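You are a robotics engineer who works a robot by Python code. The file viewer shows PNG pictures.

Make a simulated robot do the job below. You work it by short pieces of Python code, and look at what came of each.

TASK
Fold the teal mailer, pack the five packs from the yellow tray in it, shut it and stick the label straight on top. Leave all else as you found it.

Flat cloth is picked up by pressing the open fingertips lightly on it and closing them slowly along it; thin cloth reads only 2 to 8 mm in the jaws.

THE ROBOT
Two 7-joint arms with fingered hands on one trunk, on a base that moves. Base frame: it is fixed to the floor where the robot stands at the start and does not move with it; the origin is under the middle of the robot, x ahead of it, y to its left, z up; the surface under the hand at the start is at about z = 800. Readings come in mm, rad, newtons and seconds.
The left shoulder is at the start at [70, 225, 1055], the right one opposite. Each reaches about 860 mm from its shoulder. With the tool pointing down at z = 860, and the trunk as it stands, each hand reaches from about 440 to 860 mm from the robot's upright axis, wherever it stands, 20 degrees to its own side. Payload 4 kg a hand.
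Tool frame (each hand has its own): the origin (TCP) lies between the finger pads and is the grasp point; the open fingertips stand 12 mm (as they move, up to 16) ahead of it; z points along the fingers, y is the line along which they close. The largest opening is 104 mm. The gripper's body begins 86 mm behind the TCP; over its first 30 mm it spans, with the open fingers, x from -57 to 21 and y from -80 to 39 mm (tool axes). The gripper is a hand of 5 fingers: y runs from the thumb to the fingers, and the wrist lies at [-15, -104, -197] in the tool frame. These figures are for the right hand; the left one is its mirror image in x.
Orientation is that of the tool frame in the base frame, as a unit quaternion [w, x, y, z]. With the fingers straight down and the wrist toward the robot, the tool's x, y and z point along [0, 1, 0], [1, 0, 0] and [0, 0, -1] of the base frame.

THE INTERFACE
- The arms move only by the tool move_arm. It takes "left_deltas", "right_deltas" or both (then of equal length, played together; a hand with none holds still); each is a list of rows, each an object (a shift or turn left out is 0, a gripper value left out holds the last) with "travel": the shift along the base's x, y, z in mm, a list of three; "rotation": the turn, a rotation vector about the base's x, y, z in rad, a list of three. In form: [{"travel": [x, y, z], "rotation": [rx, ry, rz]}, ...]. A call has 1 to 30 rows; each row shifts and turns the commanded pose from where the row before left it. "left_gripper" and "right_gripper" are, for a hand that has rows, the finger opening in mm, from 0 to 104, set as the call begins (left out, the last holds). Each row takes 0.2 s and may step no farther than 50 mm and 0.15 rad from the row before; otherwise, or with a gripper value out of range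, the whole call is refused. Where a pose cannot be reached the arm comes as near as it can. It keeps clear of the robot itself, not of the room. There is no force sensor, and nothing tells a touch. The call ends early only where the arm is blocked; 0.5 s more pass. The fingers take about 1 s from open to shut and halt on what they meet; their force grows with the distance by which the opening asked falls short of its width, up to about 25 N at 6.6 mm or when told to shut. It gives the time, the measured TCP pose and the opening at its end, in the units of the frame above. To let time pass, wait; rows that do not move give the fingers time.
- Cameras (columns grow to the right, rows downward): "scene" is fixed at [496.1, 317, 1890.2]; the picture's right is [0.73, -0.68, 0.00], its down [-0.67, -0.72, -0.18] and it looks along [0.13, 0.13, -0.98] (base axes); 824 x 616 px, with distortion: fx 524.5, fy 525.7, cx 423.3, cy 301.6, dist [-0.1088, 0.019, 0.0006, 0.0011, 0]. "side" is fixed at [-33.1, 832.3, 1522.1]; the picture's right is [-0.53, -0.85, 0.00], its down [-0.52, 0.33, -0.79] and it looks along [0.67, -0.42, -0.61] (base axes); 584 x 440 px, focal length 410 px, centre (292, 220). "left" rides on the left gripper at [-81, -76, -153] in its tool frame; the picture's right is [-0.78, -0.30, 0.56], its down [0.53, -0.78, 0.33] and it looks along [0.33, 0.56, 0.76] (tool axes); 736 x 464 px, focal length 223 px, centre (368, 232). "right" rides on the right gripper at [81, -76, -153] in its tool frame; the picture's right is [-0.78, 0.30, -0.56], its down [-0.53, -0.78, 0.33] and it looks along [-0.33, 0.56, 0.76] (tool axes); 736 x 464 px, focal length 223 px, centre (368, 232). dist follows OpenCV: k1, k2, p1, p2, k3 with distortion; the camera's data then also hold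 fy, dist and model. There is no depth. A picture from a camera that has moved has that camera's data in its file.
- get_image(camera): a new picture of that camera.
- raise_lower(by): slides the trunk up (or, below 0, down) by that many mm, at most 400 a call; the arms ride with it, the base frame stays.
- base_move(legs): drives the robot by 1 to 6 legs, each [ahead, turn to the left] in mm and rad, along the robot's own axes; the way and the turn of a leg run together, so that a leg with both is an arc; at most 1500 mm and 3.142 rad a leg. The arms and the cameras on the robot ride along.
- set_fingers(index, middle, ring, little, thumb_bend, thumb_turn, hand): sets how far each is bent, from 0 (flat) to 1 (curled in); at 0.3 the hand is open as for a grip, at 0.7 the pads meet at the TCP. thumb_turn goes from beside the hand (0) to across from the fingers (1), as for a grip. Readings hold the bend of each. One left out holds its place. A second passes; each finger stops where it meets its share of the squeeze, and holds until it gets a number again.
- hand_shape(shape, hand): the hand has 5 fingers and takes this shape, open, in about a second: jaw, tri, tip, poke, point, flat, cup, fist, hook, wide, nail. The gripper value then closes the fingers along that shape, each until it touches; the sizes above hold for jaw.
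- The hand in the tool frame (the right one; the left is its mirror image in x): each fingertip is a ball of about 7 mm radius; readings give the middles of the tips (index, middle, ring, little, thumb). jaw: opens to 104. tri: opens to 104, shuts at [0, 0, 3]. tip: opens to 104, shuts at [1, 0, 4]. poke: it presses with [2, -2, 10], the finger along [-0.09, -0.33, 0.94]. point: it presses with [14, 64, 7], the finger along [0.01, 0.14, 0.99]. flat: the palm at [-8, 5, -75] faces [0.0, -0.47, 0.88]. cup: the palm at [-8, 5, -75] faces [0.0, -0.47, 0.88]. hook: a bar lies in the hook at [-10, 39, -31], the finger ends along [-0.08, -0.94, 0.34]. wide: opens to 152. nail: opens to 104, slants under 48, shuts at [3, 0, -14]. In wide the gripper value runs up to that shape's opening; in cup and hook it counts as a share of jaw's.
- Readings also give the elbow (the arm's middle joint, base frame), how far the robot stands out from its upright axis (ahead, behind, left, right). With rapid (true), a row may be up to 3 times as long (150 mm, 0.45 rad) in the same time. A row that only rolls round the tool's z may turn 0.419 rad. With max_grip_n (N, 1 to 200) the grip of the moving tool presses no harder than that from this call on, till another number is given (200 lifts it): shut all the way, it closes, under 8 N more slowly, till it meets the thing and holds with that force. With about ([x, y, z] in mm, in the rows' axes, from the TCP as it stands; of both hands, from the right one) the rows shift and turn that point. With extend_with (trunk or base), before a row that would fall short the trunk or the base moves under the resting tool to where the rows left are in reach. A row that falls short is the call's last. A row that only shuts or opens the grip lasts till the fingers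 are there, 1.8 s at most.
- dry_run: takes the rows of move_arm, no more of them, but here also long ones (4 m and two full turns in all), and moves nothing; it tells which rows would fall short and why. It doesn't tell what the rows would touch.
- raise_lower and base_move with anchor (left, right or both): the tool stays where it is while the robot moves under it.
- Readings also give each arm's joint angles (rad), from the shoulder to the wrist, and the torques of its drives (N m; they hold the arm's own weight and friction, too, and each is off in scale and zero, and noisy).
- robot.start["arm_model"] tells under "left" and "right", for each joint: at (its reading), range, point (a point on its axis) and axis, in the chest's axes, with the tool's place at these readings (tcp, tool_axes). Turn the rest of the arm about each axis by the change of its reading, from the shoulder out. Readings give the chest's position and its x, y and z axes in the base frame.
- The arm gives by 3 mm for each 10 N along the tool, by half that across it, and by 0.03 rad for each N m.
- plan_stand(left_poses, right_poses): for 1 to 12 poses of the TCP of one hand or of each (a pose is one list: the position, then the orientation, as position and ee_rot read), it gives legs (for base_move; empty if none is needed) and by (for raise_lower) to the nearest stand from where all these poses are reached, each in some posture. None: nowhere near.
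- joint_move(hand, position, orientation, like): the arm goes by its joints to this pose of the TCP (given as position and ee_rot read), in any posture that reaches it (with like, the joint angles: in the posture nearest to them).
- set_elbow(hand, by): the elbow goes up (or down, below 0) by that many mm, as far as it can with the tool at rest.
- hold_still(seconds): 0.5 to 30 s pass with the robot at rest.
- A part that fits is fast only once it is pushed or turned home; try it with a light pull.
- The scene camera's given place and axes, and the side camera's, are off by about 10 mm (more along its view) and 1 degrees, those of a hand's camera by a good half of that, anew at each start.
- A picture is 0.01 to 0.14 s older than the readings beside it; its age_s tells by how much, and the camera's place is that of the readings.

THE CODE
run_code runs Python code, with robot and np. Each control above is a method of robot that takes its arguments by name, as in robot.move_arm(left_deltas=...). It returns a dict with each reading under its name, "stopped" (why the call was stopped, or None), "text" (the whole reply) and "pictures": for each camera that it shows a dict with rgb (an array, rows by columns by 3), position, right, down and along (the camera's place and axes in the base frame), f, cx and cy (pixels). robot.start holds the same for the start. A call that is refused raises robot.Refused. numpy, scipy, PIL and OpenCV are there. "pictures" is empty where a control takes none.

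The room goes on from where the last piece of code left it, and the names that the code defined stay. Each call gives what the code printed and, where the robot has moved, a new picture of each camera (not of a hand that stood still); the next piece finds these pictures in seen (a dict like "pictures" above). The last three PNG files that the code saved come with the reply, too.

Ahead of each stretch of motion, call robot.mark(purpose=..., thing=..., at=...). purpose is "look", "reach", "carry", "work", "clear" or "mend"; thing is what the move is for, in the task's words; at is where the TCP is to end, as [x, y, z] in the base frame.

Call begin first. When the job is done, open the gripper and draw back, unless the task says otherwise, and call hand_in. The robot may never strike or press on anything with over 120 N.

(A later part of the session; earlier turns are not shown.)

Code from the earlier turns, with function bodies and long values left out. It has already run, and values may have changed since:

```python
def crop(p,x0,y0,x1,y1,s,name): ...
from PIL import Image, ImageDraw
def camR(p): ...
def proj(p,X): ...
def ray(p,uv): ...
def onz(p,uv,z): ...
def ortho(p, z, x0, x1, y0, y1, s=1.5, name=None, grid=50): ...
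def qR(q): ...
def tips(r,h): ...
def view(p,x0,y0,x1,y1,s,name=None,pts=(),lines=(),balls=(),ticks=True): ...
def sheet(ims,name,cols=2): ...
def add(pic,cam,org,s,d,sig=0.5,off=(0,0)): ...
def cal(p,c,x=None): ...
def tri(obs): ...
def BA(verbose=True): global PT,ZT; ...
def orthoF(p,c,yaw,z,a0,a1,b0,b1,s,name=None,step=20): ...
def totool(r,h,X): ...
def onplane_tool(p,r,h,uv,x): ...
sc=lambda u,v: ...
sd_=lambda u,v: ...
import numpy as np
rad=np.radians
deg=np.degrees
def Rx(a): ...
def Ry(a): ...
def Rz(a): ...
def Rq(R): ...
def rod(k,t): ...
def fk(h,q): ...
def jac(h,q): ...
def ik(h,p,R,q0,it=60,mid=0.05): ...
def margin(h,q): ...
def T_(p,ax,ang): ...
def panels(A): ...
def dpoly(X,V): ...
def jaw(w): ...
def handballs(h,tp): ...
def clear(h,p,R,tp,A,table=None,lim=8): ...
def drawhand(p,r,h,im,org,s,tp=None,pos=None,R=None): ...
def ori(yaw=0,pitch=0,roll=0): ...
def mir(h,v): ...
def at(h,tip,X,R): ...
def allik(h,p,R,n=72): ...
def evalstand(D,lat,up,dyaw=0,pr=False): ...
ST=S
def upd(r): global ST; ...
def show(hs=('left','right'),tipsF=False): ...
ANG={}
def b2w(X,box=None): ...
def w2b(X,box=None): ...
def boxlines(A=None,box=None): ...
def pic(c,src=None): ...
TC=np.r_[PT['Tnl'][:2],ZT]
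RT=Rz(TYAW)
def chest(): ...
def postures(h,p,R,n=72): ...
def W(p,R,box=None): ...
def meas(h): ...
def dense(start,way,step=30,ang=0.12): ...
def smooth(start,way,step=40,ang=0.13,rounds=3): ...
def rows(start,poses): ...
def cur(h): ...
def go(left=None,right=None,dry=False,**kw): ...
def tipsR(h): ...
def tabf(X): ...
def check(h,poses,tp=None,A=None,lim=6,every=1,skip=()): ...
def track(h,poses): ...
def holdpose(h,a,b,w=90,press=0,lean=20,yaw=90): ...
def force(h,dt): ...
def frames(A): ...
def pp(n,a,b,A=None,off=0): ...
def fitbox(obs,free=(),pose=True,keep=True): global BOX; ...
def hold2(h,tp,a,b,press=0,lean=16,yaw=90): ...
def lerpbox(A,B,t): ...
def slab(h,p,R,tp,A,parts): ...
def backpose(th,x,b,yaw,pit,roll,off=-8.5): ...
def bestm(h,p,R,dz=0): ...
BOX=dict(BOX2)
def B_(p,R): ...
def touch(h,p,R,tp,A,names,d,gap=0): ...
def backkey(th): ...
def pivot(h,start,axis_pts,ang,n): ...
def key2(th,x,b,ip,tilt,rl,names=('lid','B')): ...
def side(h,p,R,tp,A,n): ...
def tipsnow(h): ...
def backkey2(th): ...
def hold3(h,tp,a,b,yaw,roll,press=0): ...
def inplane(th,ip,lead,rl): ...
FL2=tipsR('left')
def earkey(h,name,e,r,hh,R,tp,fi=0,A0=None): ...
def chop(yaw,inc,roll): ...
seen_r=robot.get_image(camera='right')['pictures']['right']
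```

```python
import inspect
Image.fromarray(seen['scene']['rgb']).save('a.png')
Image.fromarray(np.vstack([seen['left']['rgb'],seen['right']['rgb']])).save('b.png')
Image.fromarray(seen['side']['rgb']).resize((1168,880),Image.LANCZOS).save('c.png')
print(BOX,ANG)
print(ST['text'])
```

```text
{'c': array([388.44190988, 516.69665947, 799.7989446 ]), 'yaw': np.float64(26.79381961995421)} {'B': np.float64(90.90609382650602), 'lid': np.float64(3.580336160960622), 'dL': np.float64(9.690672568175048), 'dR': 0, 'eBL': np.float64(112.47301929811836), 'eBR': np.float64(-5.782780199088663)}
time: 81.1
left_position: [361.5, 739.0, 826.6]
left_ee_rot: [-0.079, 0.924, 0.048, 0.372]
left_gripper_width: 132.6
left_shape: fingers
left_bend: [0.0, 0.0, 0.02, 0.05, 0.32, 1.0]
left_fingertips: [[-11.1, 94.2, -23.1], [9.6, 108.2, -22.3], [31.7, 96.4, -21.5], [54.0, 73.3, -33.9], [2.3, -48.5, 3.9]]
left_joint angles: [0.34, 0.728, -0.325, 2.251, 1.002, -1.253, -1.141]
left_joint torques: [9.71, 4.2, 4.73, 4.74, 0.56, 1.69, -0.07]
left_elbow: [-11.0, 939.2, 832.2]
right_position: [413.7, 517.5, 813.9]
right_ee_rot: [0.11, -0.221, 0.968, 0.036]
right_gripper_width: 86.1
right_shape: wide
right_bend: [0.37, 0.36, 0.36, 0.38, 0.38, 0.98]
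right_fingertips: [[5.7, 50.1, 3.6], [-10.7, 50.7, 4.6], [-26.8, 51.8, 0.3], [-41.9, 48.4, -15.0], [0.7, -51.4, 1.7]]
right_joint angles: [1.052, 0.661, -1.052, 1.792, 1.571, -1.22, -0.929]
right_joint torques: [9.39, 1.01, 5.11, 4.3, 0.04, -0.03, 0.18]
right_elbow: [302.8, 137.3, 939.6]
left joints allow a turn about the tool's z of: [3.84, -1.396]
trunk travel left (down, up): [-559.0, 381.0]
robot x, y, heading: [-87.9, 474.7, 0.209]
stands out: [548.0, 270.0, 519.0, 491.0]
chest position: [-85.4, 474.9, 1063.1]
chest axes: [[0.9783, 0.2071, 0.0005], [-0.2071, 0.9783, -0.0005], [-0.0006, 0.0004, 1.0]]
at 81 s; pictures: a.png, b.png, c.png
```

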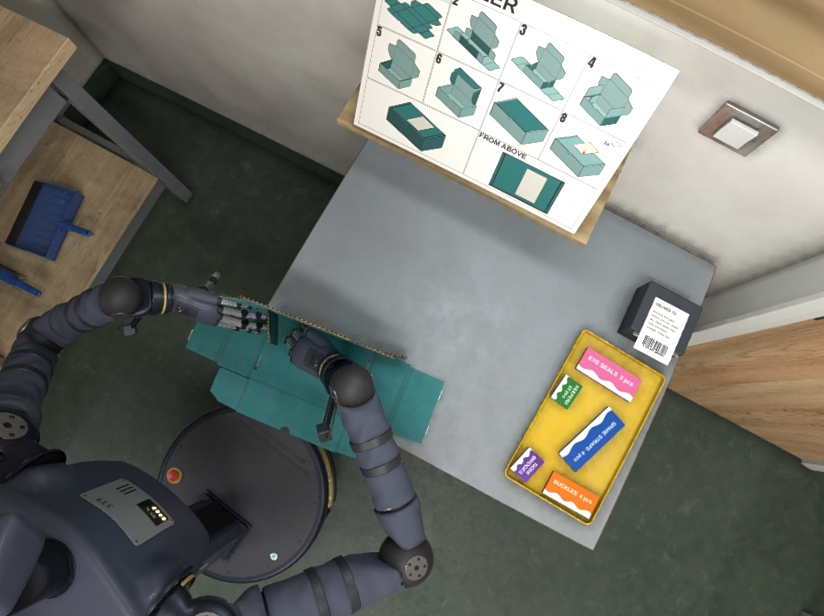

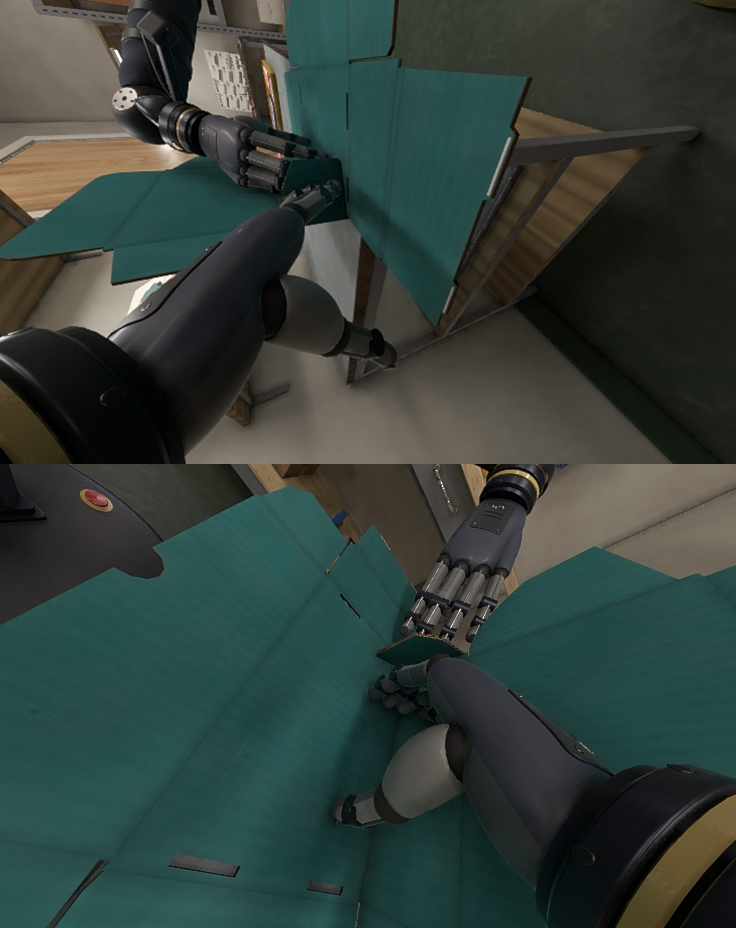

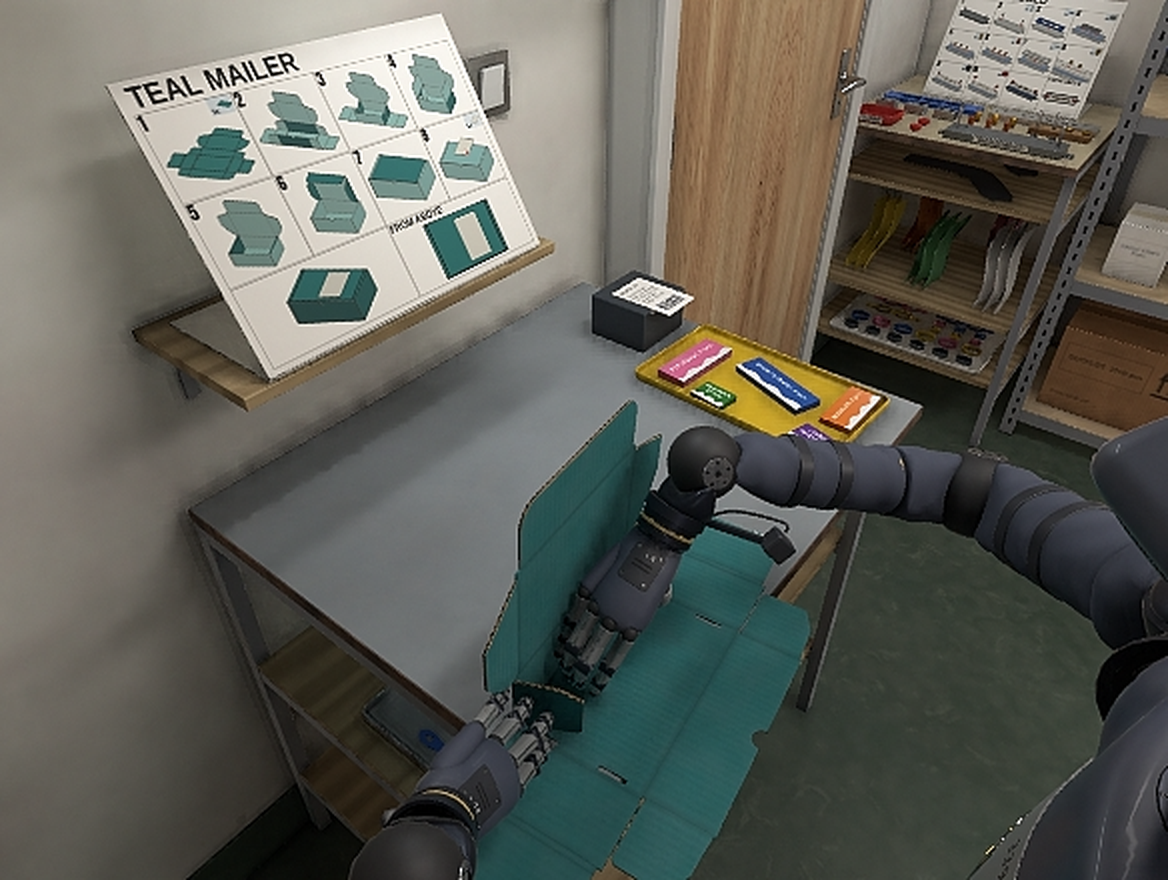

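```python
A0={**ANG,'B':80,'eBL':56,'eBR':0,'dL':0}
def frontkey(th,r,b,R,tp=FL2,fi=2,A0=A0):
    A={**A0,'F':th}
    p=pp('F',-(72+r),b,A,-8)-R@mir('left',tp[fi]); return touch('left',p,R,tp,A,('F','eFL'),frames(A)['F'][:3,2]),R,A
print(bestm('left',*meas('left')))
for th,incs in((0,(-10,-20)),(45,(0,-10)),(90,(0,15)),(138,(0,20,35))):
  for yaw in(-45,-60,-75):
    for inc in incs:
      for roll in (0,-25):
        R=chop(yaw,inc,roll); p,R,A=frontkey(th,52,45,R)
        c=clear('left',p,R,FL2,A,tabf,5)
        print(th,yaw,inc,roll,bestm('left',*W(p,R)),c[:4])
```

```text
0.3470023251544765
0 -45 -10 0 0.5166176072735569 [(0.0, 'f1', 'F')]
0 -45 -10 -25 0.5187423861909441 [(0.0, 'f1', 'F')]
0 -45 -20 0 0.6923364377805499 [(0.0, 'f1', 'F')]
0 -45 -20 -25 0.6932792124339084 [(0.0, 'f1', 'F')]
0 -60 -10 0 0.4614614757804456 [(0.0, 'f1', 'F')]
0 -60 -10 -25 0.4663157376333804 [(0.0, 'f1', 'F')]
0 -60 -20 0 0.6424921031098576 [(0.0, 'f1', 'F')]
0 -60 -20 -25 0.6457474216285319 [(0.0, 'f1', 'F')]
0 -75 -10 0 0.47997178937162266 [(0.0, 'f1', 'F')]
0 -75 -10 -25 0.4877233761379416 [(0.0, 'f1', 'F')]
0 -75 -20 0 0.6580715027874737 [(0.0, 'f1', 'F')]
0 -75 -20 -25 0.6642382605759483 [(0.0, 'f1', 'F')]
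45 -45 0 0 0.22526144149815508 [(0.0, 'f2', 'F'), (3.9, 'f1', 'F')]
45 -45 0 -25 0.21008528185157926 [(0.0, 'f1', 'F'), (5.0, 'f2', 'F')]
45 -45 -10 0 0.36885925427196575 [(0.0, 'f2', 'F'), (3.3, 'f1', 'F')]
45 -45 -10 -25 0.3508065530074065 [(0.0, 'f1', 'F'), (4.6, 'f2', 'F')]
45 -60 0 0 0.1659514665352364 [(0.0, 'f3', 'F'), (0.8, 'f2', 'F')]
45 -60 0 -25 0.14372863588961193 [(-0.0, 'f1', 'F'), (1.5, 'f2', 'F')]
45 -60 -10 0 0.31493761029537604 [(0.0, 'f2', 'F'), (1.8, 'f3', 'F')]
45 -60 -10 -25 0.29108809328631224 [(0.0, 'f1', 'F'), (1.5, 'f2', 'F')]
45 -75 0 0 0.2025399171221034 [(-0.0, 'f3', 'F'), (0.5, 'f3', 'eFL')]
45 -75 0 -25 0.1763816066886088 [(-0.0, 'f2', 'F'), (0.1, 'f3', 'F'), (0.3, 'f3', 'eFL'), (1.6, 'f1', 'F')]
45 -75 -10 0 0.346765383217408 [(-0.0, 'f3', 'F'), (3.7, 'f2', 'F')]
45 -75 -10 -25 0.31922824639057445 [(0.0, 'f2', 'F'), (1.4, 'f1', 'F'), (4.7, 'f3', 'F')]
90 -45 0 0 0.17464210903028654 [(0.0, 'f2', 'F'), (2.7, 'f3', 'F')]
90 -45 0 -25 0.15099563698403573 [(-0.0, 'f2', 'F')]
90 -45 15 0 0.02520743584467322 [(0.0, 'f2', 'F'), (2.9, 'f3', 'F')]
90 -45 15 -25 0.010792947735902558 [(0.0, 'f2', 'F'), (4.9, 'f1', 'F')]
90 -60 0 0 0.12914018241692782 [(0.0, 'f3', 'F')]
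90 -60 0 -25 0.11272119641892875 [(0.0, 'f3', 'F'), (2.4, 'f2', 'F')]
90 -60 15 0 -1 [(0.0, 'f3', 'F')]
90 -60 15 -25 -1 [(-0.0, 'f3', 'F'), (1.1, 'f2', 'F')]
90 -75 0 0 0.1691840359481387 [(0.0, 'f3', 'F')]
90 -75 0 -25 0.1597082922383657 [(0.0, 'f3', 'F')]
90 -75 15 0 0.015436897186295262 [(0.0, 'f3', 'F')]
90 -75 15 -25 0.01824600281375588 [(0.0, 'f3', 'F')]
138 -45 0 0 0.230165255887663 [(0.0, 'f3', 'F'), (1.8, 'f2', 'F')]
138 -45 0 -25 0.19617270946108212 [(0.0, 'f3', 'F')]
138 -45 20 0 0.06148160584871576 [(0.0, 'f2', 'F'), (4.8, 'f3', 'F')]
138 -45 20 -25 0.0532177547800563 [(0.0, 'f2', 'F'), (2.2, 'f3', 'F')]
138 -45 35 0 0.06754604258598373 [(-0.0, 'f2', 'F')]
138 -45 35 -25 0.07332309475356835 [(0.0, 'f2', 'F')]
138 -60 0 0 0.20231259021728842 [(0.0, 'f3', 'F')]
138 -60 0 -25 0.1710701754387034 [(0.0, 'f3', 'F')]
138 -60 20 0 0.04672456118114887 [(0.0, 'f3', 'F'), (0.9, 'f2', 'F')]
138 -60 20 -25 0.0352667755464644 [(0.0, 'f3', 'F'), (3.6, 'f2', 'F')]
138 -60 35 0 0.05304315420235595 [(0.0, 'f2', 'F'), (3.2, 'f3', 'F')]
138 -60 35 -25 0.06292333479772827 [(0.0, 'f2', 'F'), (2.0, 'f3', 'F')]
138 -75 0 0 0.2669660540715042 [(0.0, 'f3', 'F'), (0.7, 'f3', 'eFL'), (1.8, 'palm', 'eFL')]
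138 -75 0 -25 0.2406072985087926 [(0.0, 'f3', 'F')]
138 -75 20 0 0.12148484006662041 [(0.0, 'f3', 'F')]
138 -75 20 -25 0.11215234392886586 [(0.0, 'f3', 'F')]
138 -75 35 0 0.12427526711152215 [(-0.0, 'f3', 'F'), (2.0, 'f2', 'F')]
138 -75 35 -25 0.13090322091291373 [(-0.0, 'f3', 'F'), (3.7, 'f2', 'F')]
at 81 s; pictures: none, as the robot has not moved
```

```python
p0,Ra=B_(*cur('left')); fd=Ra@np.array([0,np.cos(rad(40)),np.sin(rad(40))]); print('finger dir',fd.round(2),deg(np.arctan2(fd[1],fd[0])), 'cmd-meas',cur('left')[0]-meas('left')[0])
def fk_(th):
    inc=np.interp(th,[0,45,90,140],[-16,-12,-6,2]); R=chop(-46,inc,-18)
    return frontkey(th,np.interp(th,[0,60,140],[50,54,56]),58,R)
THS=[0,15,35,55,75,95,112,126,137]
arcF=[fk_(t) for t in THS]
for t,(p,R,A) in zip(THS,arcF):
    T=p+np.array([mir('left',x) for x in FL2])@R.T
    print(t,round(bestm('left',*W(p,R)),2),clear('left',p,R,FL2,A,tabf,8)[:4],T[1:4].round().tolist())
pre=(arcF[0][0]+[-4,4,-14],arcF[0][1])
way=[(p0+[-5,70,12],Ra),at('left',FL2[1],(-50,215,45),chop(-78,-3,-35)),at('left',FL2[1],(-185,185,15),chop(-58,-12,-20)),at('left',FL2[1],(-180,100,-42),chop(-46,-16,-18)),pre]
path=smooth(cur('left'),[W(*w) for w in way],step=42)
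print(len(path)); check('left',path,FL2,A0,lim=12); track('left',path+[W(*k[:2]) for k in arcF])
go(left=path+[W(*k[:2]) for k in arcF],dry=True)
print(clear('right',*B_(*meas('right')),tipsR('right'),{**A0,'F':140},tabf,15))
```

```text
finger dir [ 0.21 -0.81 -0.54] -75.47508995020543 cmd-meas [-0.58853459 -1.40630927  1.05081958]
0 0.6 [(0.0, 'f1', 'F')] [[-133.0, 39.0, -7.0], [-122.0, 58.0, -21.0], [-123.0, 86.0, -39.0]]
15 0.51 [(0.0, 'f1', 'F')] [[-137.0, 39.0, 10.0], [-126.0, 58.0, -4.0], [-127.0, 86.0, -21.0]]
35 0.4 [(-0.0, 'f1', 'F'), (5.0, 'f2', 'F')] [[-133.0, 39.0, 34.0], [-122.0, 58.0, 20.0], [-124.0, 87.0, 4.0]]
55 0.31 [(-0.0, 'f2', 'F'), (0.9, 'f1', 'F')] [[-120.0, 38.0, 54.0], [-109.0, 58.0, 40.0], [-112.0, 87.0, 25.0]]
75 0.24 [(0.0, 'f2', 'F'), (6.3, 'f1', 'F'), (6.3, 'f3', 'F')] [[-104.0, 38.0, 65.0], [-94.0, 58.0, 51.0], [-96.0, 88.0, 37.0]]
95 0.19 [(-0.0, 'f2', 'F'), (2.0, 'f3', 'F')] [[-85.0, 38.0, 69.0], [-75.0, 58.0, 56.0], [-78.0, 88.0, 43.0]]
112 0.16 [(0.0, 'f3', 'F'), (1.3, 'f2', 'F')] [[-69.0, 37.0, 68.0], [-60.0, 58.0, 56.0], [-63.0, 89.0, 44.0]]
126 0.15 [(0.0, 'f3', 'F'), (3.5, 'f2', 'F')] [[-57.0, 37.0, 65.0], [-49.0, 58.0, 53.0], [-52.0, 89.0, 41.0]]
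137 0.15 [(-0.0, 'f3', 'F'), (4.9, 'f2', 'F')] [[-49.0, 37.0, 60.0], [-40.0, 58.0, 49.0], [-44.0, 89.0, 38.0]]
21
0 [(-5.8, 'f1', 'eBL'), (4.4, 'f2', 'eBL'), (10.5, 'f0', 'eBL')]
1 [(9.1, 'f1', 'eBL')]
13 [(-3.4, 'f3', 'iL')]
left end q [-0.72 -0.29 -0.38  2.45  0.47 -0.75 -0.63] least margin 0.07 elbow [-233.  570.  815.]
left hand would fall short: row 28, 29, 30 (row 28: the arm would meet the robot's body; short by 9.0 mm and 0.035 rad; another posture of the arm reaches the last pose; with extend_with the robot looks for a place from which the rows are in reach)
left fingertips at the last pose, as now bent (base frame): [[311.0, 510.0, 859.0], [328.0, 527.0, 860.0], [326.0, 547.0, 845.0], [308.0, 575.0, 834.0], [213.0, 521.0, 750.0]]
[(1.3, 'f0', 'floor'), (2.2, 'th', 'floor'), (3.3, 'f0', 'TABLE'), (4.1, 'f1', 'floor'), (4.2, 'th', 'TABLE'), (6.1, 'f1', 'TABLE'), (9.5, 'f3', 'B'), (12.0, 'f2', 'floor'), (13.2, 'f0', 'F'), (14.0, 'f2', 'TABLE')]
at 81 s; pictures: scene, side
```

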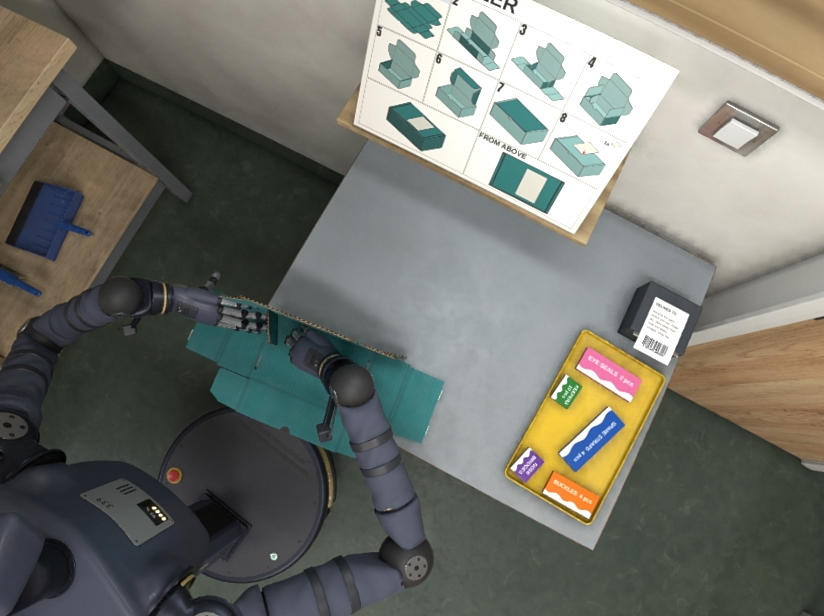

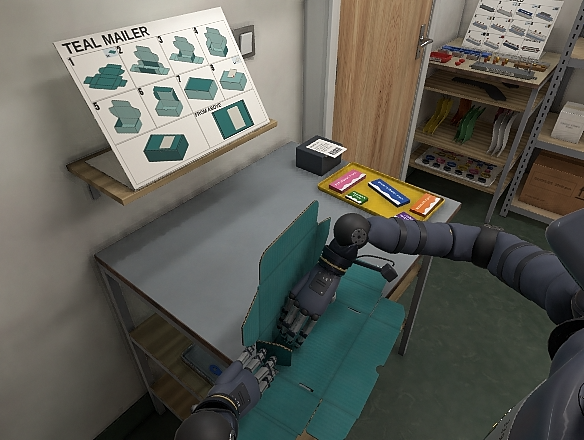

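```python
def mk(yaw,roll,b,incs=(-16,-12,-6,2)):
    def fk_(th):
        inc=np.interp(th,[0,45,90,140],incs); R=chop(yaw,inc,roll)
        return frontkey(th,np.interp(th,[0,60,140],[50,52,55]),b,R)
    arcF=[fk_(t) for t in THS]
    pre=(arcF[0][0]+[-4,4,-14],arcF[0][1])
    way=[(p0+[-5,72,12],Ra),at('left',FL2[1],(-50,215,62),chop(-80,0,-35)),at('left',FL2[1],(-195,200,40),chop(-66,-10,-25)),at('left',FL2[1],(-185,110,-45),chop(yaw,-16,roll)),pre]
    path=smooth(cur('left'),[W(*w) for w in way],step=44)
    return path,arcF
for yaw,roll,b in((-56,-22,62),(-64,-25,62),(-72,-28,60)):
    path,arcF=mk(yaw,roll,b); print('----',yaw,len(path))
    for t,(p,R,A) in list(zip(THS,arcF))[::2]:
        T=p+np.array([mir('left',x) for x in FL2])@R.T
        print(t,round(bestm('left',*W(p,R)),2),clear('left',p,R,FL2,A,tabf,8)[:4],T[1:4].round().tolist())
    check('left',path,FL2,A0,lim=12)
    go(left=path+[W(*k[:2]) for k in arcF],dry=True)
```

```text
---- -56 21
0 0.56 [(0.0, 'f1', 'F')] [[-136.0, 46.0, -7.0], [-122.0, 62.0, -22.0], [-119.0, 89.0, -41.0]]
35 0.36 [(0.0, 'f1', 'F'), (4.6, 'f2', 'F')] [[-135.0, 46.0, 35.0], [-121.0, 62.0, 20.0], [-118.0, 90.0, 2.0]]
75 0.2 [(-0.0, 'f2', 'F'), (2.2, 'f3', 'F')] [[-106.0, 45.0, 64.0], [-93.0, 62.0, 50.0], [-91.0, 91.0, 34.0]]
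112 0.13 [(0.0, 'f3', 'F'), (6.2, 'f2', 'F'), (7.9, 'f3', 'eFL')] [[-77.0, 44.0, 70.0], [-65.0, 62.0, 56.0], [-64.0, 92.0, 43.0]]
137 0.13 [(0.0, 'f3', 'F'), (7.4, 'f3', 'eFL')] [[-55.0, 43.0, 64.0], [-44.0, 62.0, 51.0], [-43.0, 93.0, 39.0]]
0 [(-4.4, 'f1', 'eBL'), (5.8, 'f2', 'eBL')]
1 [(11.2, 'f1', 'eBL')]
every row is in reach
left fingertips at the last pose, as now bent (base frame): [[300.0, 516.0, 864.0], [320.0, 529.0, 864.0], [320.0, 549.0, 848.0], [307.0, 579.0, 835.0], [202.0, 536.0, 757.0]]
---- -64 20
0 0.55 [(0.0, 'f1', 'F')] [[-137.0, 49.0, -7.0], [-122.0, 62.0, -23.0], [-115.0, 88.0, -43.0]]
35 0.35 [(0.0, 'f1', 'F'), (4.5, 'f2', 'F')] [[-136.0, 48.0, 36.0], [-121.0, 62.0, 20.0], [-115.0, 89.0, 1.0]]
75 0.21 [(-0.0, 'f3', 'F'), (0.9, 'f2', 'F'), (6.0, 'f3', 'eFL')] [[-109.0, 47.0, 65.0], [-94.0, 62.0, 49.0], [-89.0, 90.0, 33.0]]
112 0.14 [(0.0, 'f3', 'F'), (6.6, 'f3', 'eFL')] [[-82.0, 46.0, 73.0], [-68.0, 62.0, 58.0], [-64.0, 92.0, 43.0]]
137 0.14 [(0.0, 'f3', 'F'), (6.4, 'f3', 'eFL')] [[-59.0, 45.0, 67.0], [-46.0, 62.0, 53.0], [-41.0, 92.0, 41.0]]
0 [(-3.4, 'f1', 'eBL'), (7.0, 'f2', 'eBL')]
every row is in reach
left fingertips at the last pose, as now bent (base frame): [[294.0, 519.0, 869.0], [315.0, 530.0, 867.0], [318.0, 548.0, 851.0], [308.0, 579.0, 837.0], [196.0, 548.0, 763.0]]
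---- -72 20
0 0.57 [(0.0, 'f1', 'F')] [[-138.0, 50.0, -7.0], [-122.0, 60.0, -24.0], [-112.0, 84.0, -45.0]]
35 0.37 [(0.0, 'f1', 'F'), (4.5, 'f2', 'F')] [[-137.0, 49.0, 37.0], [-121.0, 60.0, 20.0], [-112.0, 85.0, 1.0]]
75 0.23 [(-0.0, 'f3', 'F'), (3.8, 'f2', 'F'), (4.2, 'f3', 'eFL')] [[-113.0, 48.0, 65.0], [-97.0, 60.0, 49.0], [-88.0, 87.0, 31.0]]
112 0.17 [(-0.0, 'f3', 'F'), (5.2, 'f3', 'eFL')] [[-87.0, 46.0, 75.0], [-72.0, 60.0, 59.0], [-63.0, 88.0, 44.0]]
137 0.19 [(-0.0, 'f3', 'F'), (5.8, 'f3', 'eFL')] [[-63.0, 45.0, 71.0], [-48.0, 60.0, 55.0], [-40.0, 89.0, 42.0]]
0 [(-3.6, 'f1', 'eBL'), (6.7, 'f2', 'eBL')]
every row is in reach
left fingertips at the last pose, as now bent (base frame): [[289.0, 521.0, 873.0], [312.0, 528.0, 870.0], [316.0, 545.0, 853.0], [311.0, 577.0, 839.0], [192.0, 559.0, 770.0]]
at 81 s; pictures: scene, side
```

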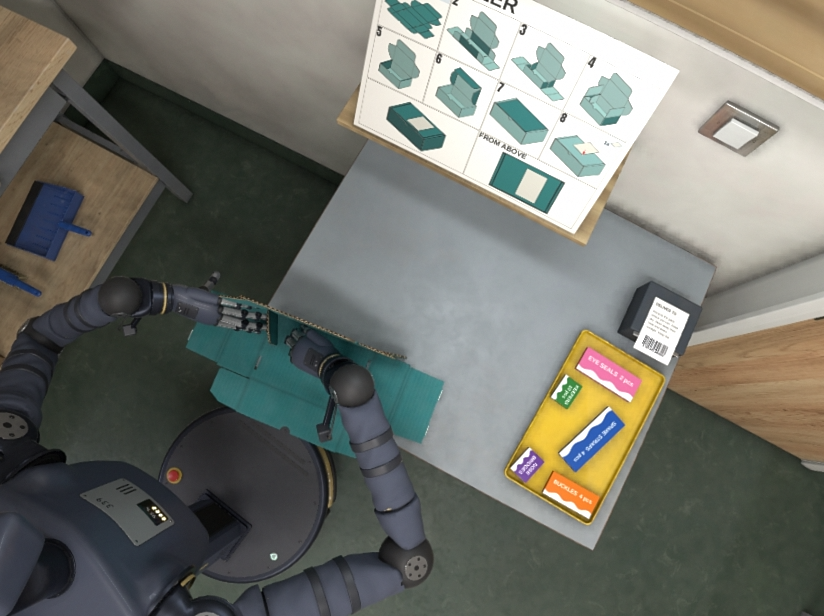

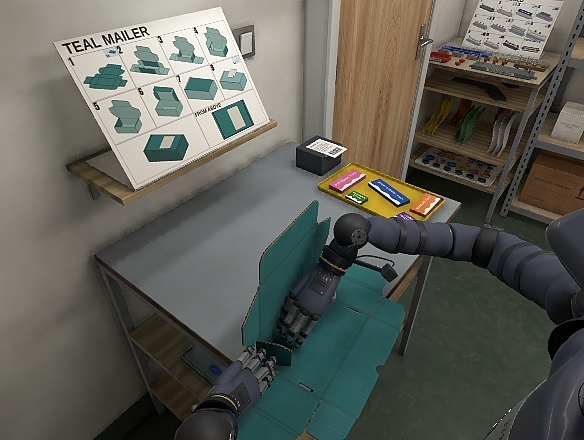

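```python
def mk(yaw,b,incs=(-16,-12,-6,0),rolls=(0,0,3,16)):
    def fk_(th):
        R=chop(yaw,np.interp(th,[0,45,90,140],incs),np.interp(th,[0,45,90,140],rolls))
        return frontkey(th,np.interp(th,[0,60,140],[52,54,55]),b,R)
    arcF=[fk_(t) for t in THS]
    pre=(arcF[0][0]+[-4,4,-14],arcF[0][1])
    way=[(p0+[-5,75,12],Ra),at('left',FL2[1],(-50,220,55),chop(-76,12,30)),at('left',FL2[1],(-200,205,36),chop(-64,-5,8)),at('left',FL2[1],(-188,110,-45),chop(yaw,-16,0)),pre]
    path=smooth(cur('left'),[W(*w) for w in way],step=44)
    return path,arcF
for yaw,b in((-53,58),(-57,58)):
    path,arcF=mk(yaw,b); print('----',yaw,len(path))
    for t,(p,R,A) in list(zip(THS,arcF)):
        T=p+np.array([mir('left',x) for x in FL2])@R.T
        print(t,round(bestm('left',*W(p,R)),2),clear('left',p,R,FL2,A,tabf,8)[:4],T[1:4].round().tolist())
    check('left',path,FL2,A0,lim=12)
    go(left=path+[W(*k[:2]) for k in arcF],dry=True)
```

```text
---- -53 15
0 0.57 [(0.0, 'f1', 'F'), (7.1, 'f2', 'F')] [[-139.0, 38.0, -7.0], [-124.0, 58.0, -14.0], [-121.0, 89.0, -26.0]]
15 0.48 [(0.0, 'f1', 'F'), (3.0, 'f2', 'F')] [[-140.0, 38.0, 11.0], [-126.0, 58.0, 4.0], [-122.0, 89.0, -7.0]]
35 0.38 [(-0.0, 'f2', 'F'), (2.7, 'f1', 'F'), (6.7, 'f3', 'F')] [[-134.0, 37.0, 32.0], [-120.0, 58.0, 25.0], [-117.0, 89.0, 15.0]]
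55 0.3 [(0.0, 'f2', 'F'), (3.0, 'f3', 'F')] [[-124.0, 37.0, 47.0], [-109.0, 58.0, 41.0], [-107.0, 90.0, 31.0]]
75 0.23 [(0.0, 'f3', 'F'), (0.5, 'f2', 'F')] [[-108.0, 37.0, 56.0], [-94.0, 58.0, 51.0], [-92.0, 90.0, 44.0]]
95 0.19 [(0.0, 'f3', 'F'), (2.9, 'f2', 'F')] [[-92.0, 36.0, 60.0], [-78.0, 58.0, 56.0], [-76.0, 91.0, 51.0]]
112 0.18 [(0.0, 'f3', 'F'), (3.4, 'f2', 'F')] [[-76.0, 36.0, 58.0], [-62.0, 58.0, 56.0], [-60.0, 91.0, 53.0]]
126 0.19 [(0.0, 'f3', 'F'), (2.4, 'f2', 'F')] [[-62.0, 36.0, 51.0], [-48.0, 58.0, 51.0], [-46.0, 91.0, 51.0]]
137 0.21 [(0.0, 'f3', 'F'), (1.0, 'f2', 'F')] [[-52.0, 36.0, 44.0], [-38.0, 58.0, 45.0], [-36.0, 91.0, 46.0]]
0 [(-2.8, 'f1', 'eBL'), (7.2, 'f2', 'eBL')]
every row is in reach
left fingertips at the last pose, as now bent (base frame): [[309.0, 514.0, 830.0], [326.0, 525.0, 843.0], [329.0, 550.0, 840.0], [316.0, 582.0, 841.0], [245.0, 593.0, 724.0]]
---- -57 15
0 0.56 [(0.0, 'f1', 'F'), (7.1, 'f2', 'F')] [[-140.0, 39.0, -7.0], [-124.0, 58.0, -14.0], [-119.0, 89.0, -26.0]]
15 0.47 [(-0.0, 'f1', 'F'), (2.6, 'f2', 'F')] [[-141.0, 39.0, 11.0], [-125.0, 58.0, 4.0], [-120.0, 89.0, -7.0]]
35 0.37 [(-0.0, 'f2', 'F'), (3.5, 'f1', 'F'), (5.5, 'f3', 'F')] [[-136.0, 38.0, 32.0], [-120.0, 58.0, 25.0], [-115.0, 89.0, 15.0]]
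55 0.29 [(-0.0, 'f2', 'F'), (1.2, 'f3', 'F')] [[-125.0, 38.0, 47.0], [-109.0, 58.0, 41.0], [-104.0, 90.0, 31.0]]
75 0.23 [(0.0, 'f3', 'F'), (2.7, 'f2', 'F')] [[-112.0, 38.0, 56.0], [-96.0, 58.0, 51.0], [-92.0, 90.0, 43.0]]
95 0.19 [(-0.0, 'f3', 'F'), (5.2, 'f2', 'F')] [[-96.0, 37.0, 60.0], [-80.0, 58.0, 56.0], [-76.0, 90.0, 51.0]]
112 0.18 [(-0.0, 'f3', 'F'), (5.5, 'f2', 'F')] [[-79.0, 37.0, 58.0], [-64.0, 58.0, 57.0], [-59.0, 91.0, 54.0]]
126 0.19 [(0.0, 'f3', 'F'), (4.3, 'f2', 'F')] [[-65.0, 37.0, 52.0], [-50.0, 58.0, 53.0], [-45.0, 91.0, 52.0]]
137 0.21 [(-0.0, 'f3', 'F'), (2.6, 'f2', 'F')] [[-54.0, 37.0, 45.0], [-39.0, 58.0, 46.0], [-34.0, 91.0, 47.0]]
0 [(-3.0, 'f1', 'eBL'), (7.0, 'f2', 'eBL')]
every row is in reach
left fingertips at the last pose, as now bent (base frame): [[305.0, 515.0, 831.0], [323.0, 525.0, 844.0], [328.0, 549.0, 842.0], [317.0, 583.0, 843.0], [247.0, 598.0, 725.0]]
at 81 s; pictures: scene, side
```

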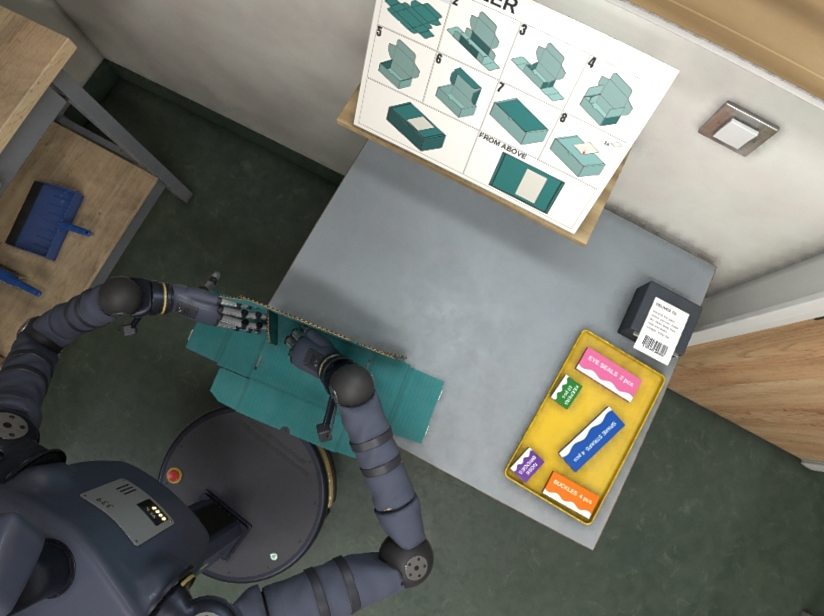

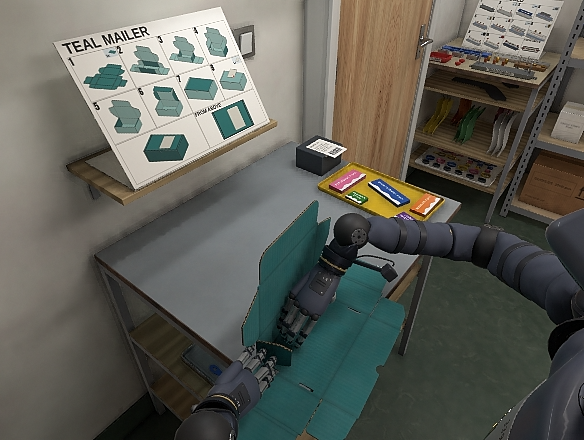

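```python
path,arcF=mk(-53,58)
robot.mark(purpose='reach',thing='front wall of the teal mailer',at=[float(x) for x in path[-1][0]])
pr_,Rr_=cur('right')
r=go(left=path,right=[(pr_+[0,0,-1],Rr_),(pr_+[0,0,-2],Rr_)])
show()
```

```text
left off target [-0.5 -0.7 -1.9] turn [ 0.004 -0.001 -0.003] w 131.6
right off target [0.  2.8 5. ] turn [-0.005 -0.008  0.005] w 89.8
left [200.  498.9 674.7] w 131.6 q [-0.78 -0.02 -0.35  1.98  2.11 -0.5  -2.43] tq [-4.82 -1.6  -1.96  6.66  0.36 -1.15 -0.09] elbow [-279.  650.  816.]
right [413.4 519.3 813.5] w 89.8 q [ 1.05  0.65 -1.06  1.79  1.57 -1.22 -0.93] tq [ 8.82  2.85  3.17  2.7  -0.54 -0.42  0.2 ] elbow [303. 136. 933.]
at 85 s; pictures: scene, right, left, side
```

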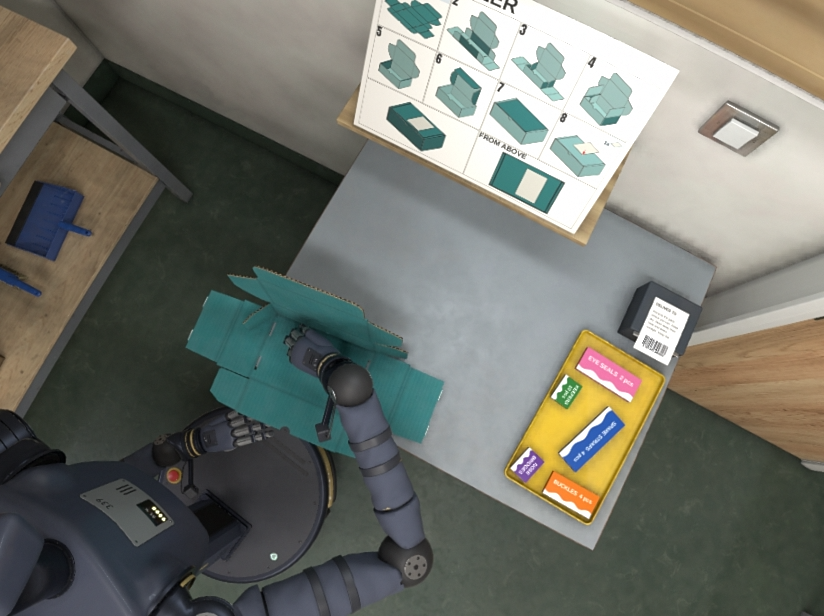

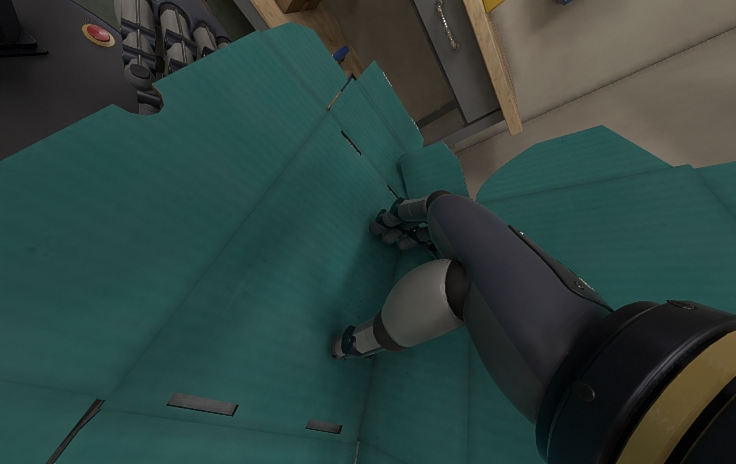

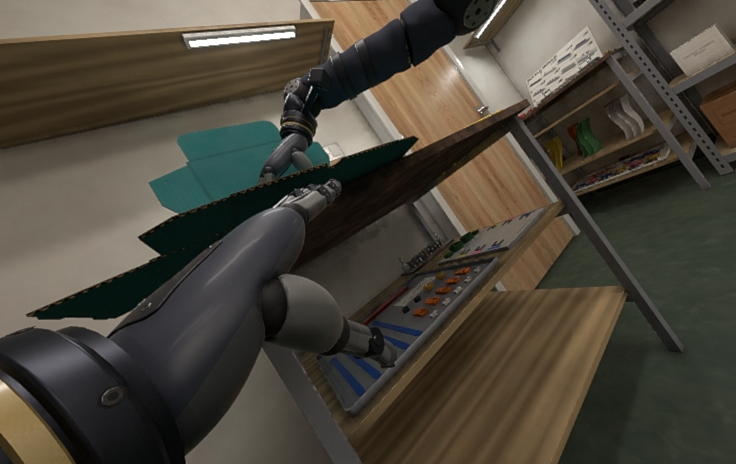

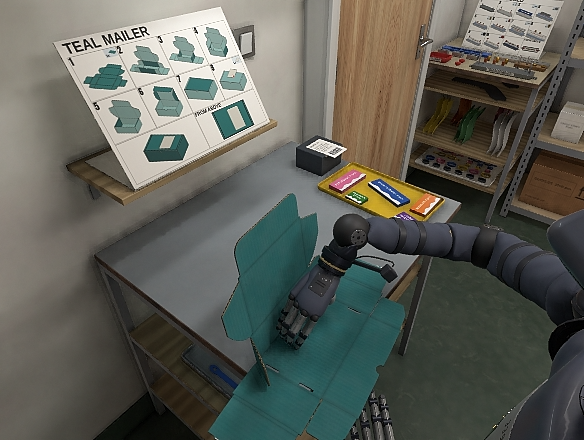

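```python
ANG.update(B=79,eBL=50,eBR=0,dL=5)
L=boxlines()
i1=view(pic('scene'),180,255,330,405,5,lines=L); i2=view(pic('side'),200,290,350,440,5,lines=L); i3=view(pic('right'),320,50,520,250,3.75,lines=L)
j1=view(pic('scene'),180,255,330,405,5); j2=view(pic('side'),200,290,350,440,5); j3=view(pic('right'),320,50,520,250,3.75)
sheet([i1,j1],'a.png'); sheet([i2,j2],'b.png'); sheet([i3,j3],'c.png')
```

```text
at 85 s; pictures: a.png, b.png, c.png
```

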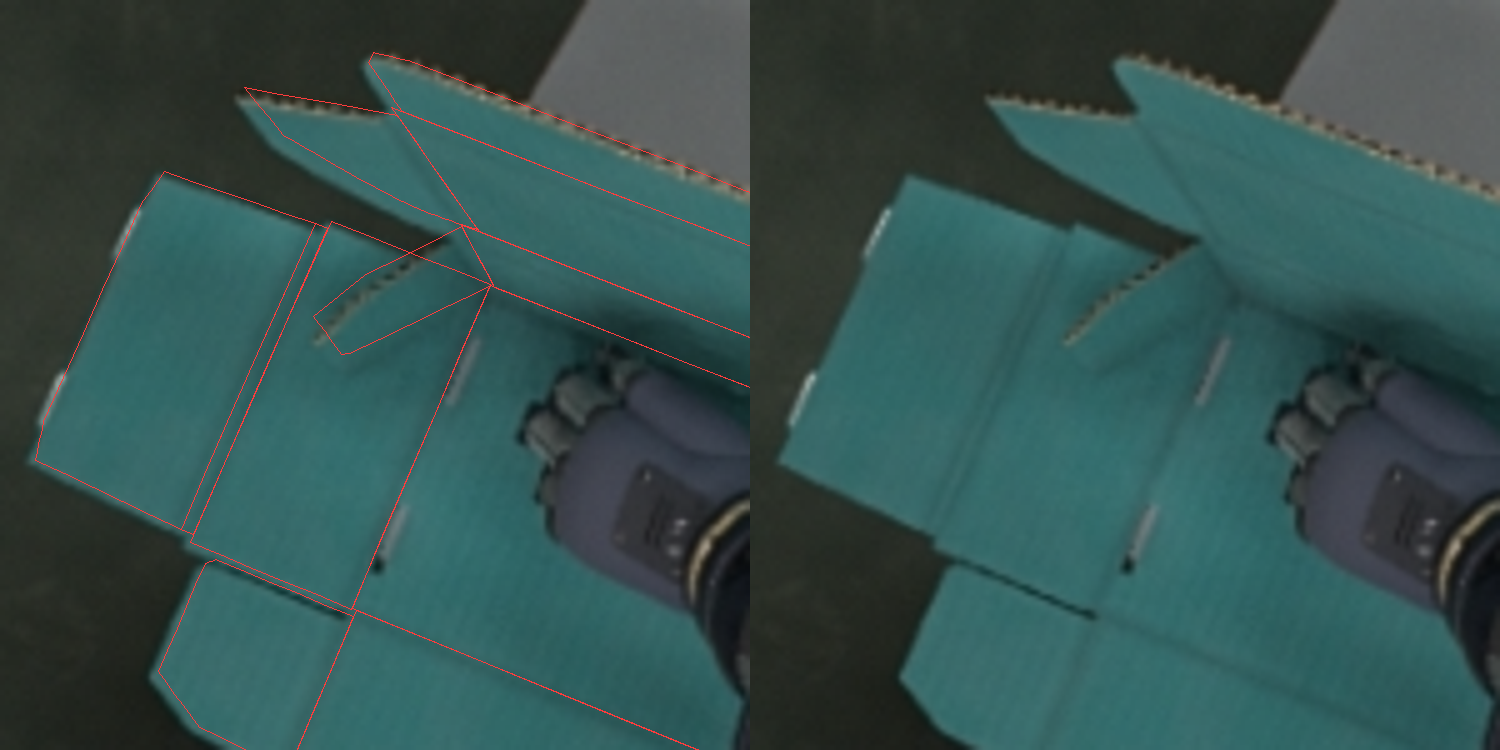

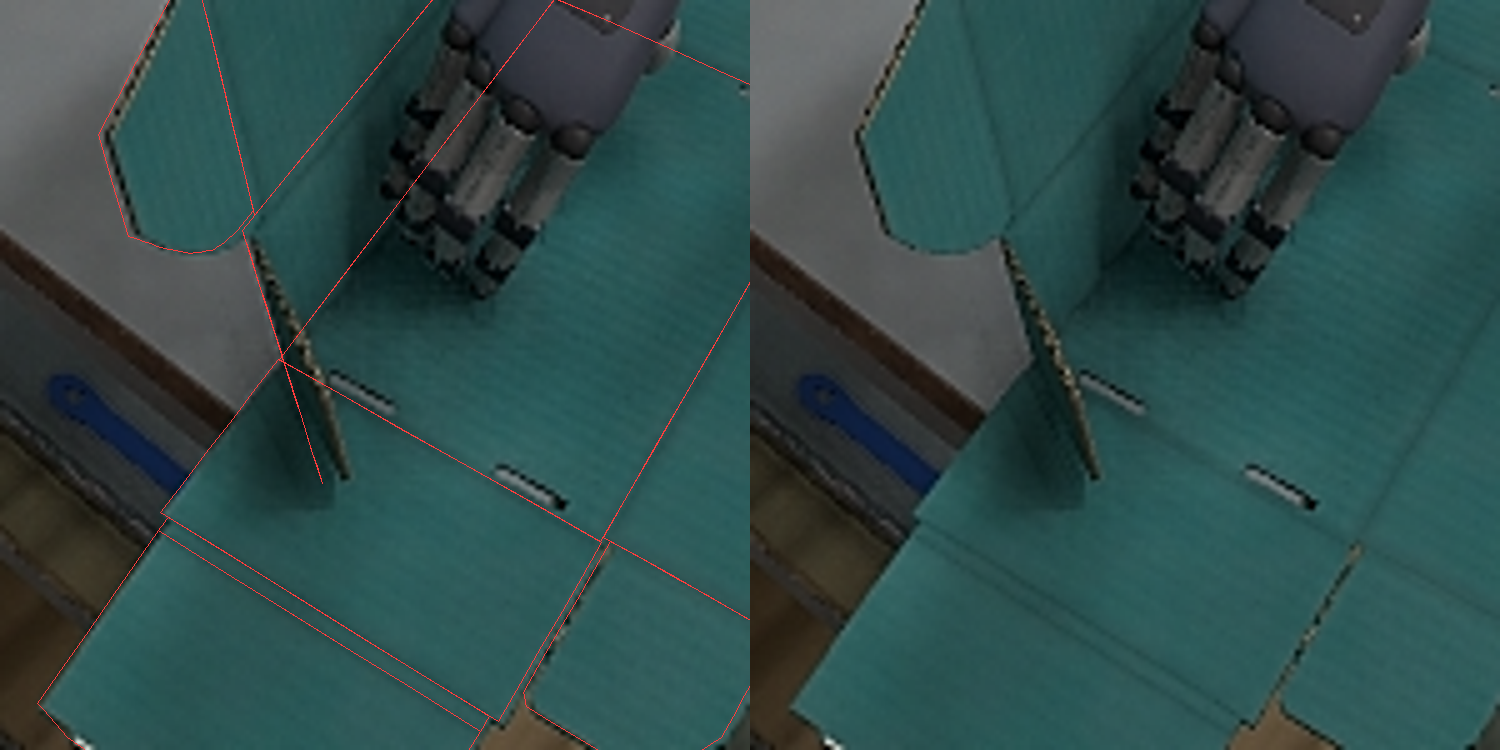

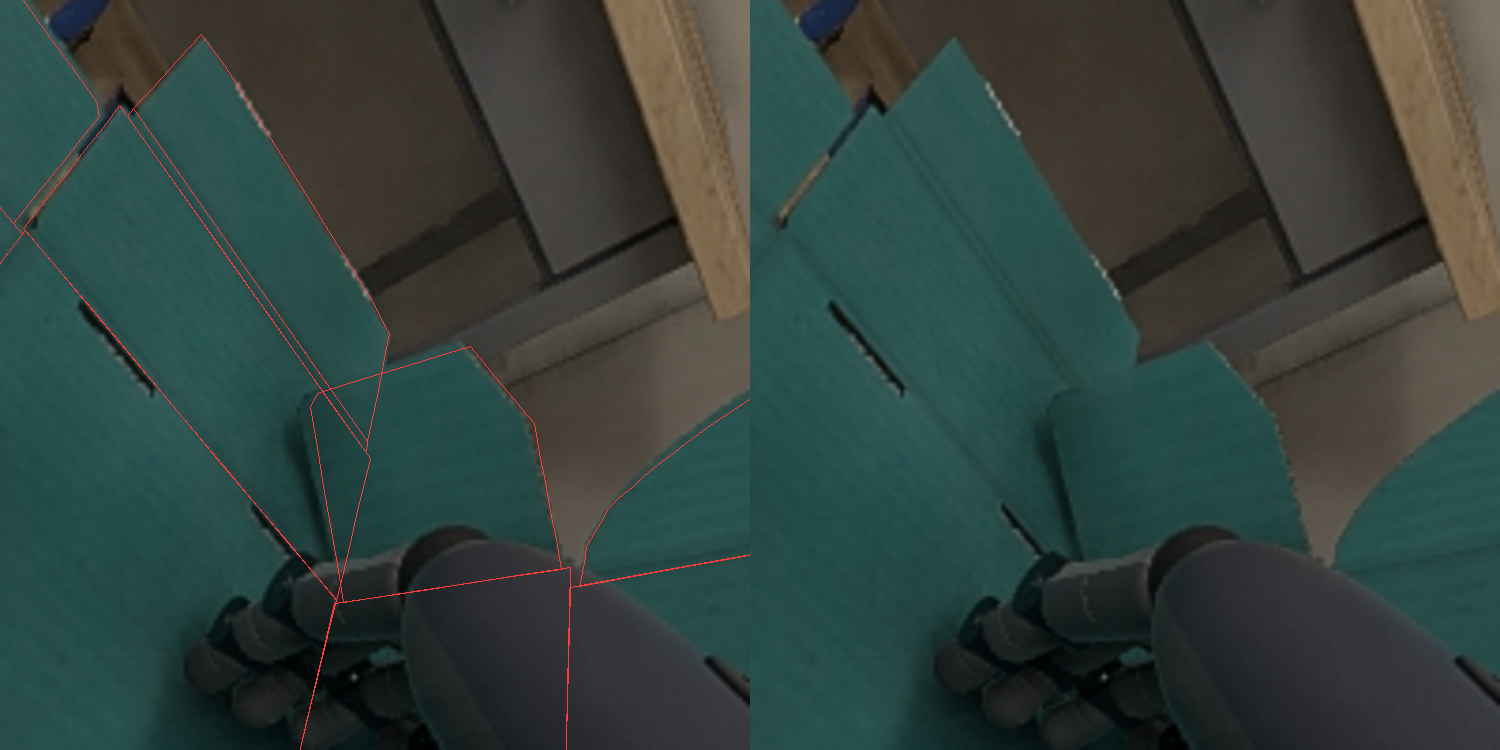

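```python
fitbox([(pic('scene'),(180,255),5,[('eBL',126,177.5,317,342),('eBL',142,110,450,241),('iL',69,264,160,176),('iL',-66,264,30,463),('oL',-72.5,187,185,548),('dL',255,166.5,237,98),('oL',72.5,187,328,225)]),
        (pic('side'),(200,290),5,[('eBL',126,177.5,346,478),('eBL',142,110,252,238),('iL',69,264,42,707),('dL',255,166.5,108,133),('oL',72.5,187,164,514)]),
        (pic('right'),(320,50),3.75,[('eBL',126,177.5,460,342),('eBL',78,177.5,305,395),('iL',-66,264,204,38)])],free=('B','eBL','dL','lid'))
```

```text
fit [387.4 516.6 799.8] 26.92 table p,q [ 61.3 147.4] {'B': 81.4, 'eBL': 55.4, 'dL': 13.1, 'lid': -3.7} res [ 0.6  1.6  1.9  0.7  0.9  0.7  0.2 16.1  0.4  1.9  0.5  0.4  2.5  1.7
  2.5]
at 85 s; pictures: none, as the robot has not moved
```

```python
A0={**ANG}
THS=[2,18,38,58,78,96,112,125,134,140]
def fk_(th,yaw=-53,b=58):
    R=chop(yaw,np.interp(th,[0,45,90,140],(-16,-12,-6,0)),np.interp(th,[0,45,90,140],(0,0,3,16)))
    return frontkey(th,np.interp(th,[0,60,140],[52,54,55]),b,R,A0=A0)
arcF=[fk_(t) for t in THS]; P_=[W(*k[:2]) for k in arcF]
print(tipsR('left').round())
t=robot.dry_run(left_deltas=rows(cur('left'),P_))['text']; print(t[:200])
if t.startswith('every'):
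    robot.mark(purpose='work',thing='front wall of the teal mailer',at=[float(x) for x in P_[-1][0]])
    r=go(left=P_); show()
    ANG['F']=138
    L=boxlines()
    sheet([view(pic('scene'),180,270,460,480,2.7,lines=L),view(pic('side'),200,270,420,440,3.4,lines=L)],'a.png')
```

```text
[[ 12.  95. -23.]
 [-10. 108. -22.]
 [-32.  97. -23.]
 [-53.  76. -36.]
 [ -2. -48.   4.]]
every row is in reach
left fingertips at the last pose, as now bent (base frame): [[310.0, 514.0, 827.0], [327.0, 526.0, 840.0], [329.0, 552.0, 842.0], [317.0, 582.0, 844.0], [247.0, 595.0, 723.0]]
left off target [ 0.3 -1.3  0.5] turn [ 0.006 -0.015 -0.006] w 132.1
left [272.3 568.5 755.4] w 132.1 q [-0.01  0.69 -1.    2.39  2.51  0.7  -2.46] tq [ 3.31  4.53  3.41  4.93 -0.34  0.3   0.16] elbow [-98. 905. 798.]
right [414.8 519.7 815.6] w 88.3 q [ 1.05  0.65 -1.05  1.79  1.56 -1.22 -0.93] tq [ 7.56  3.13  1.44  3.57  0.02 -1.22  0.31] elbow [302. 139. 938.]
at 87 s; pictures: scene, left, side, a.png
```

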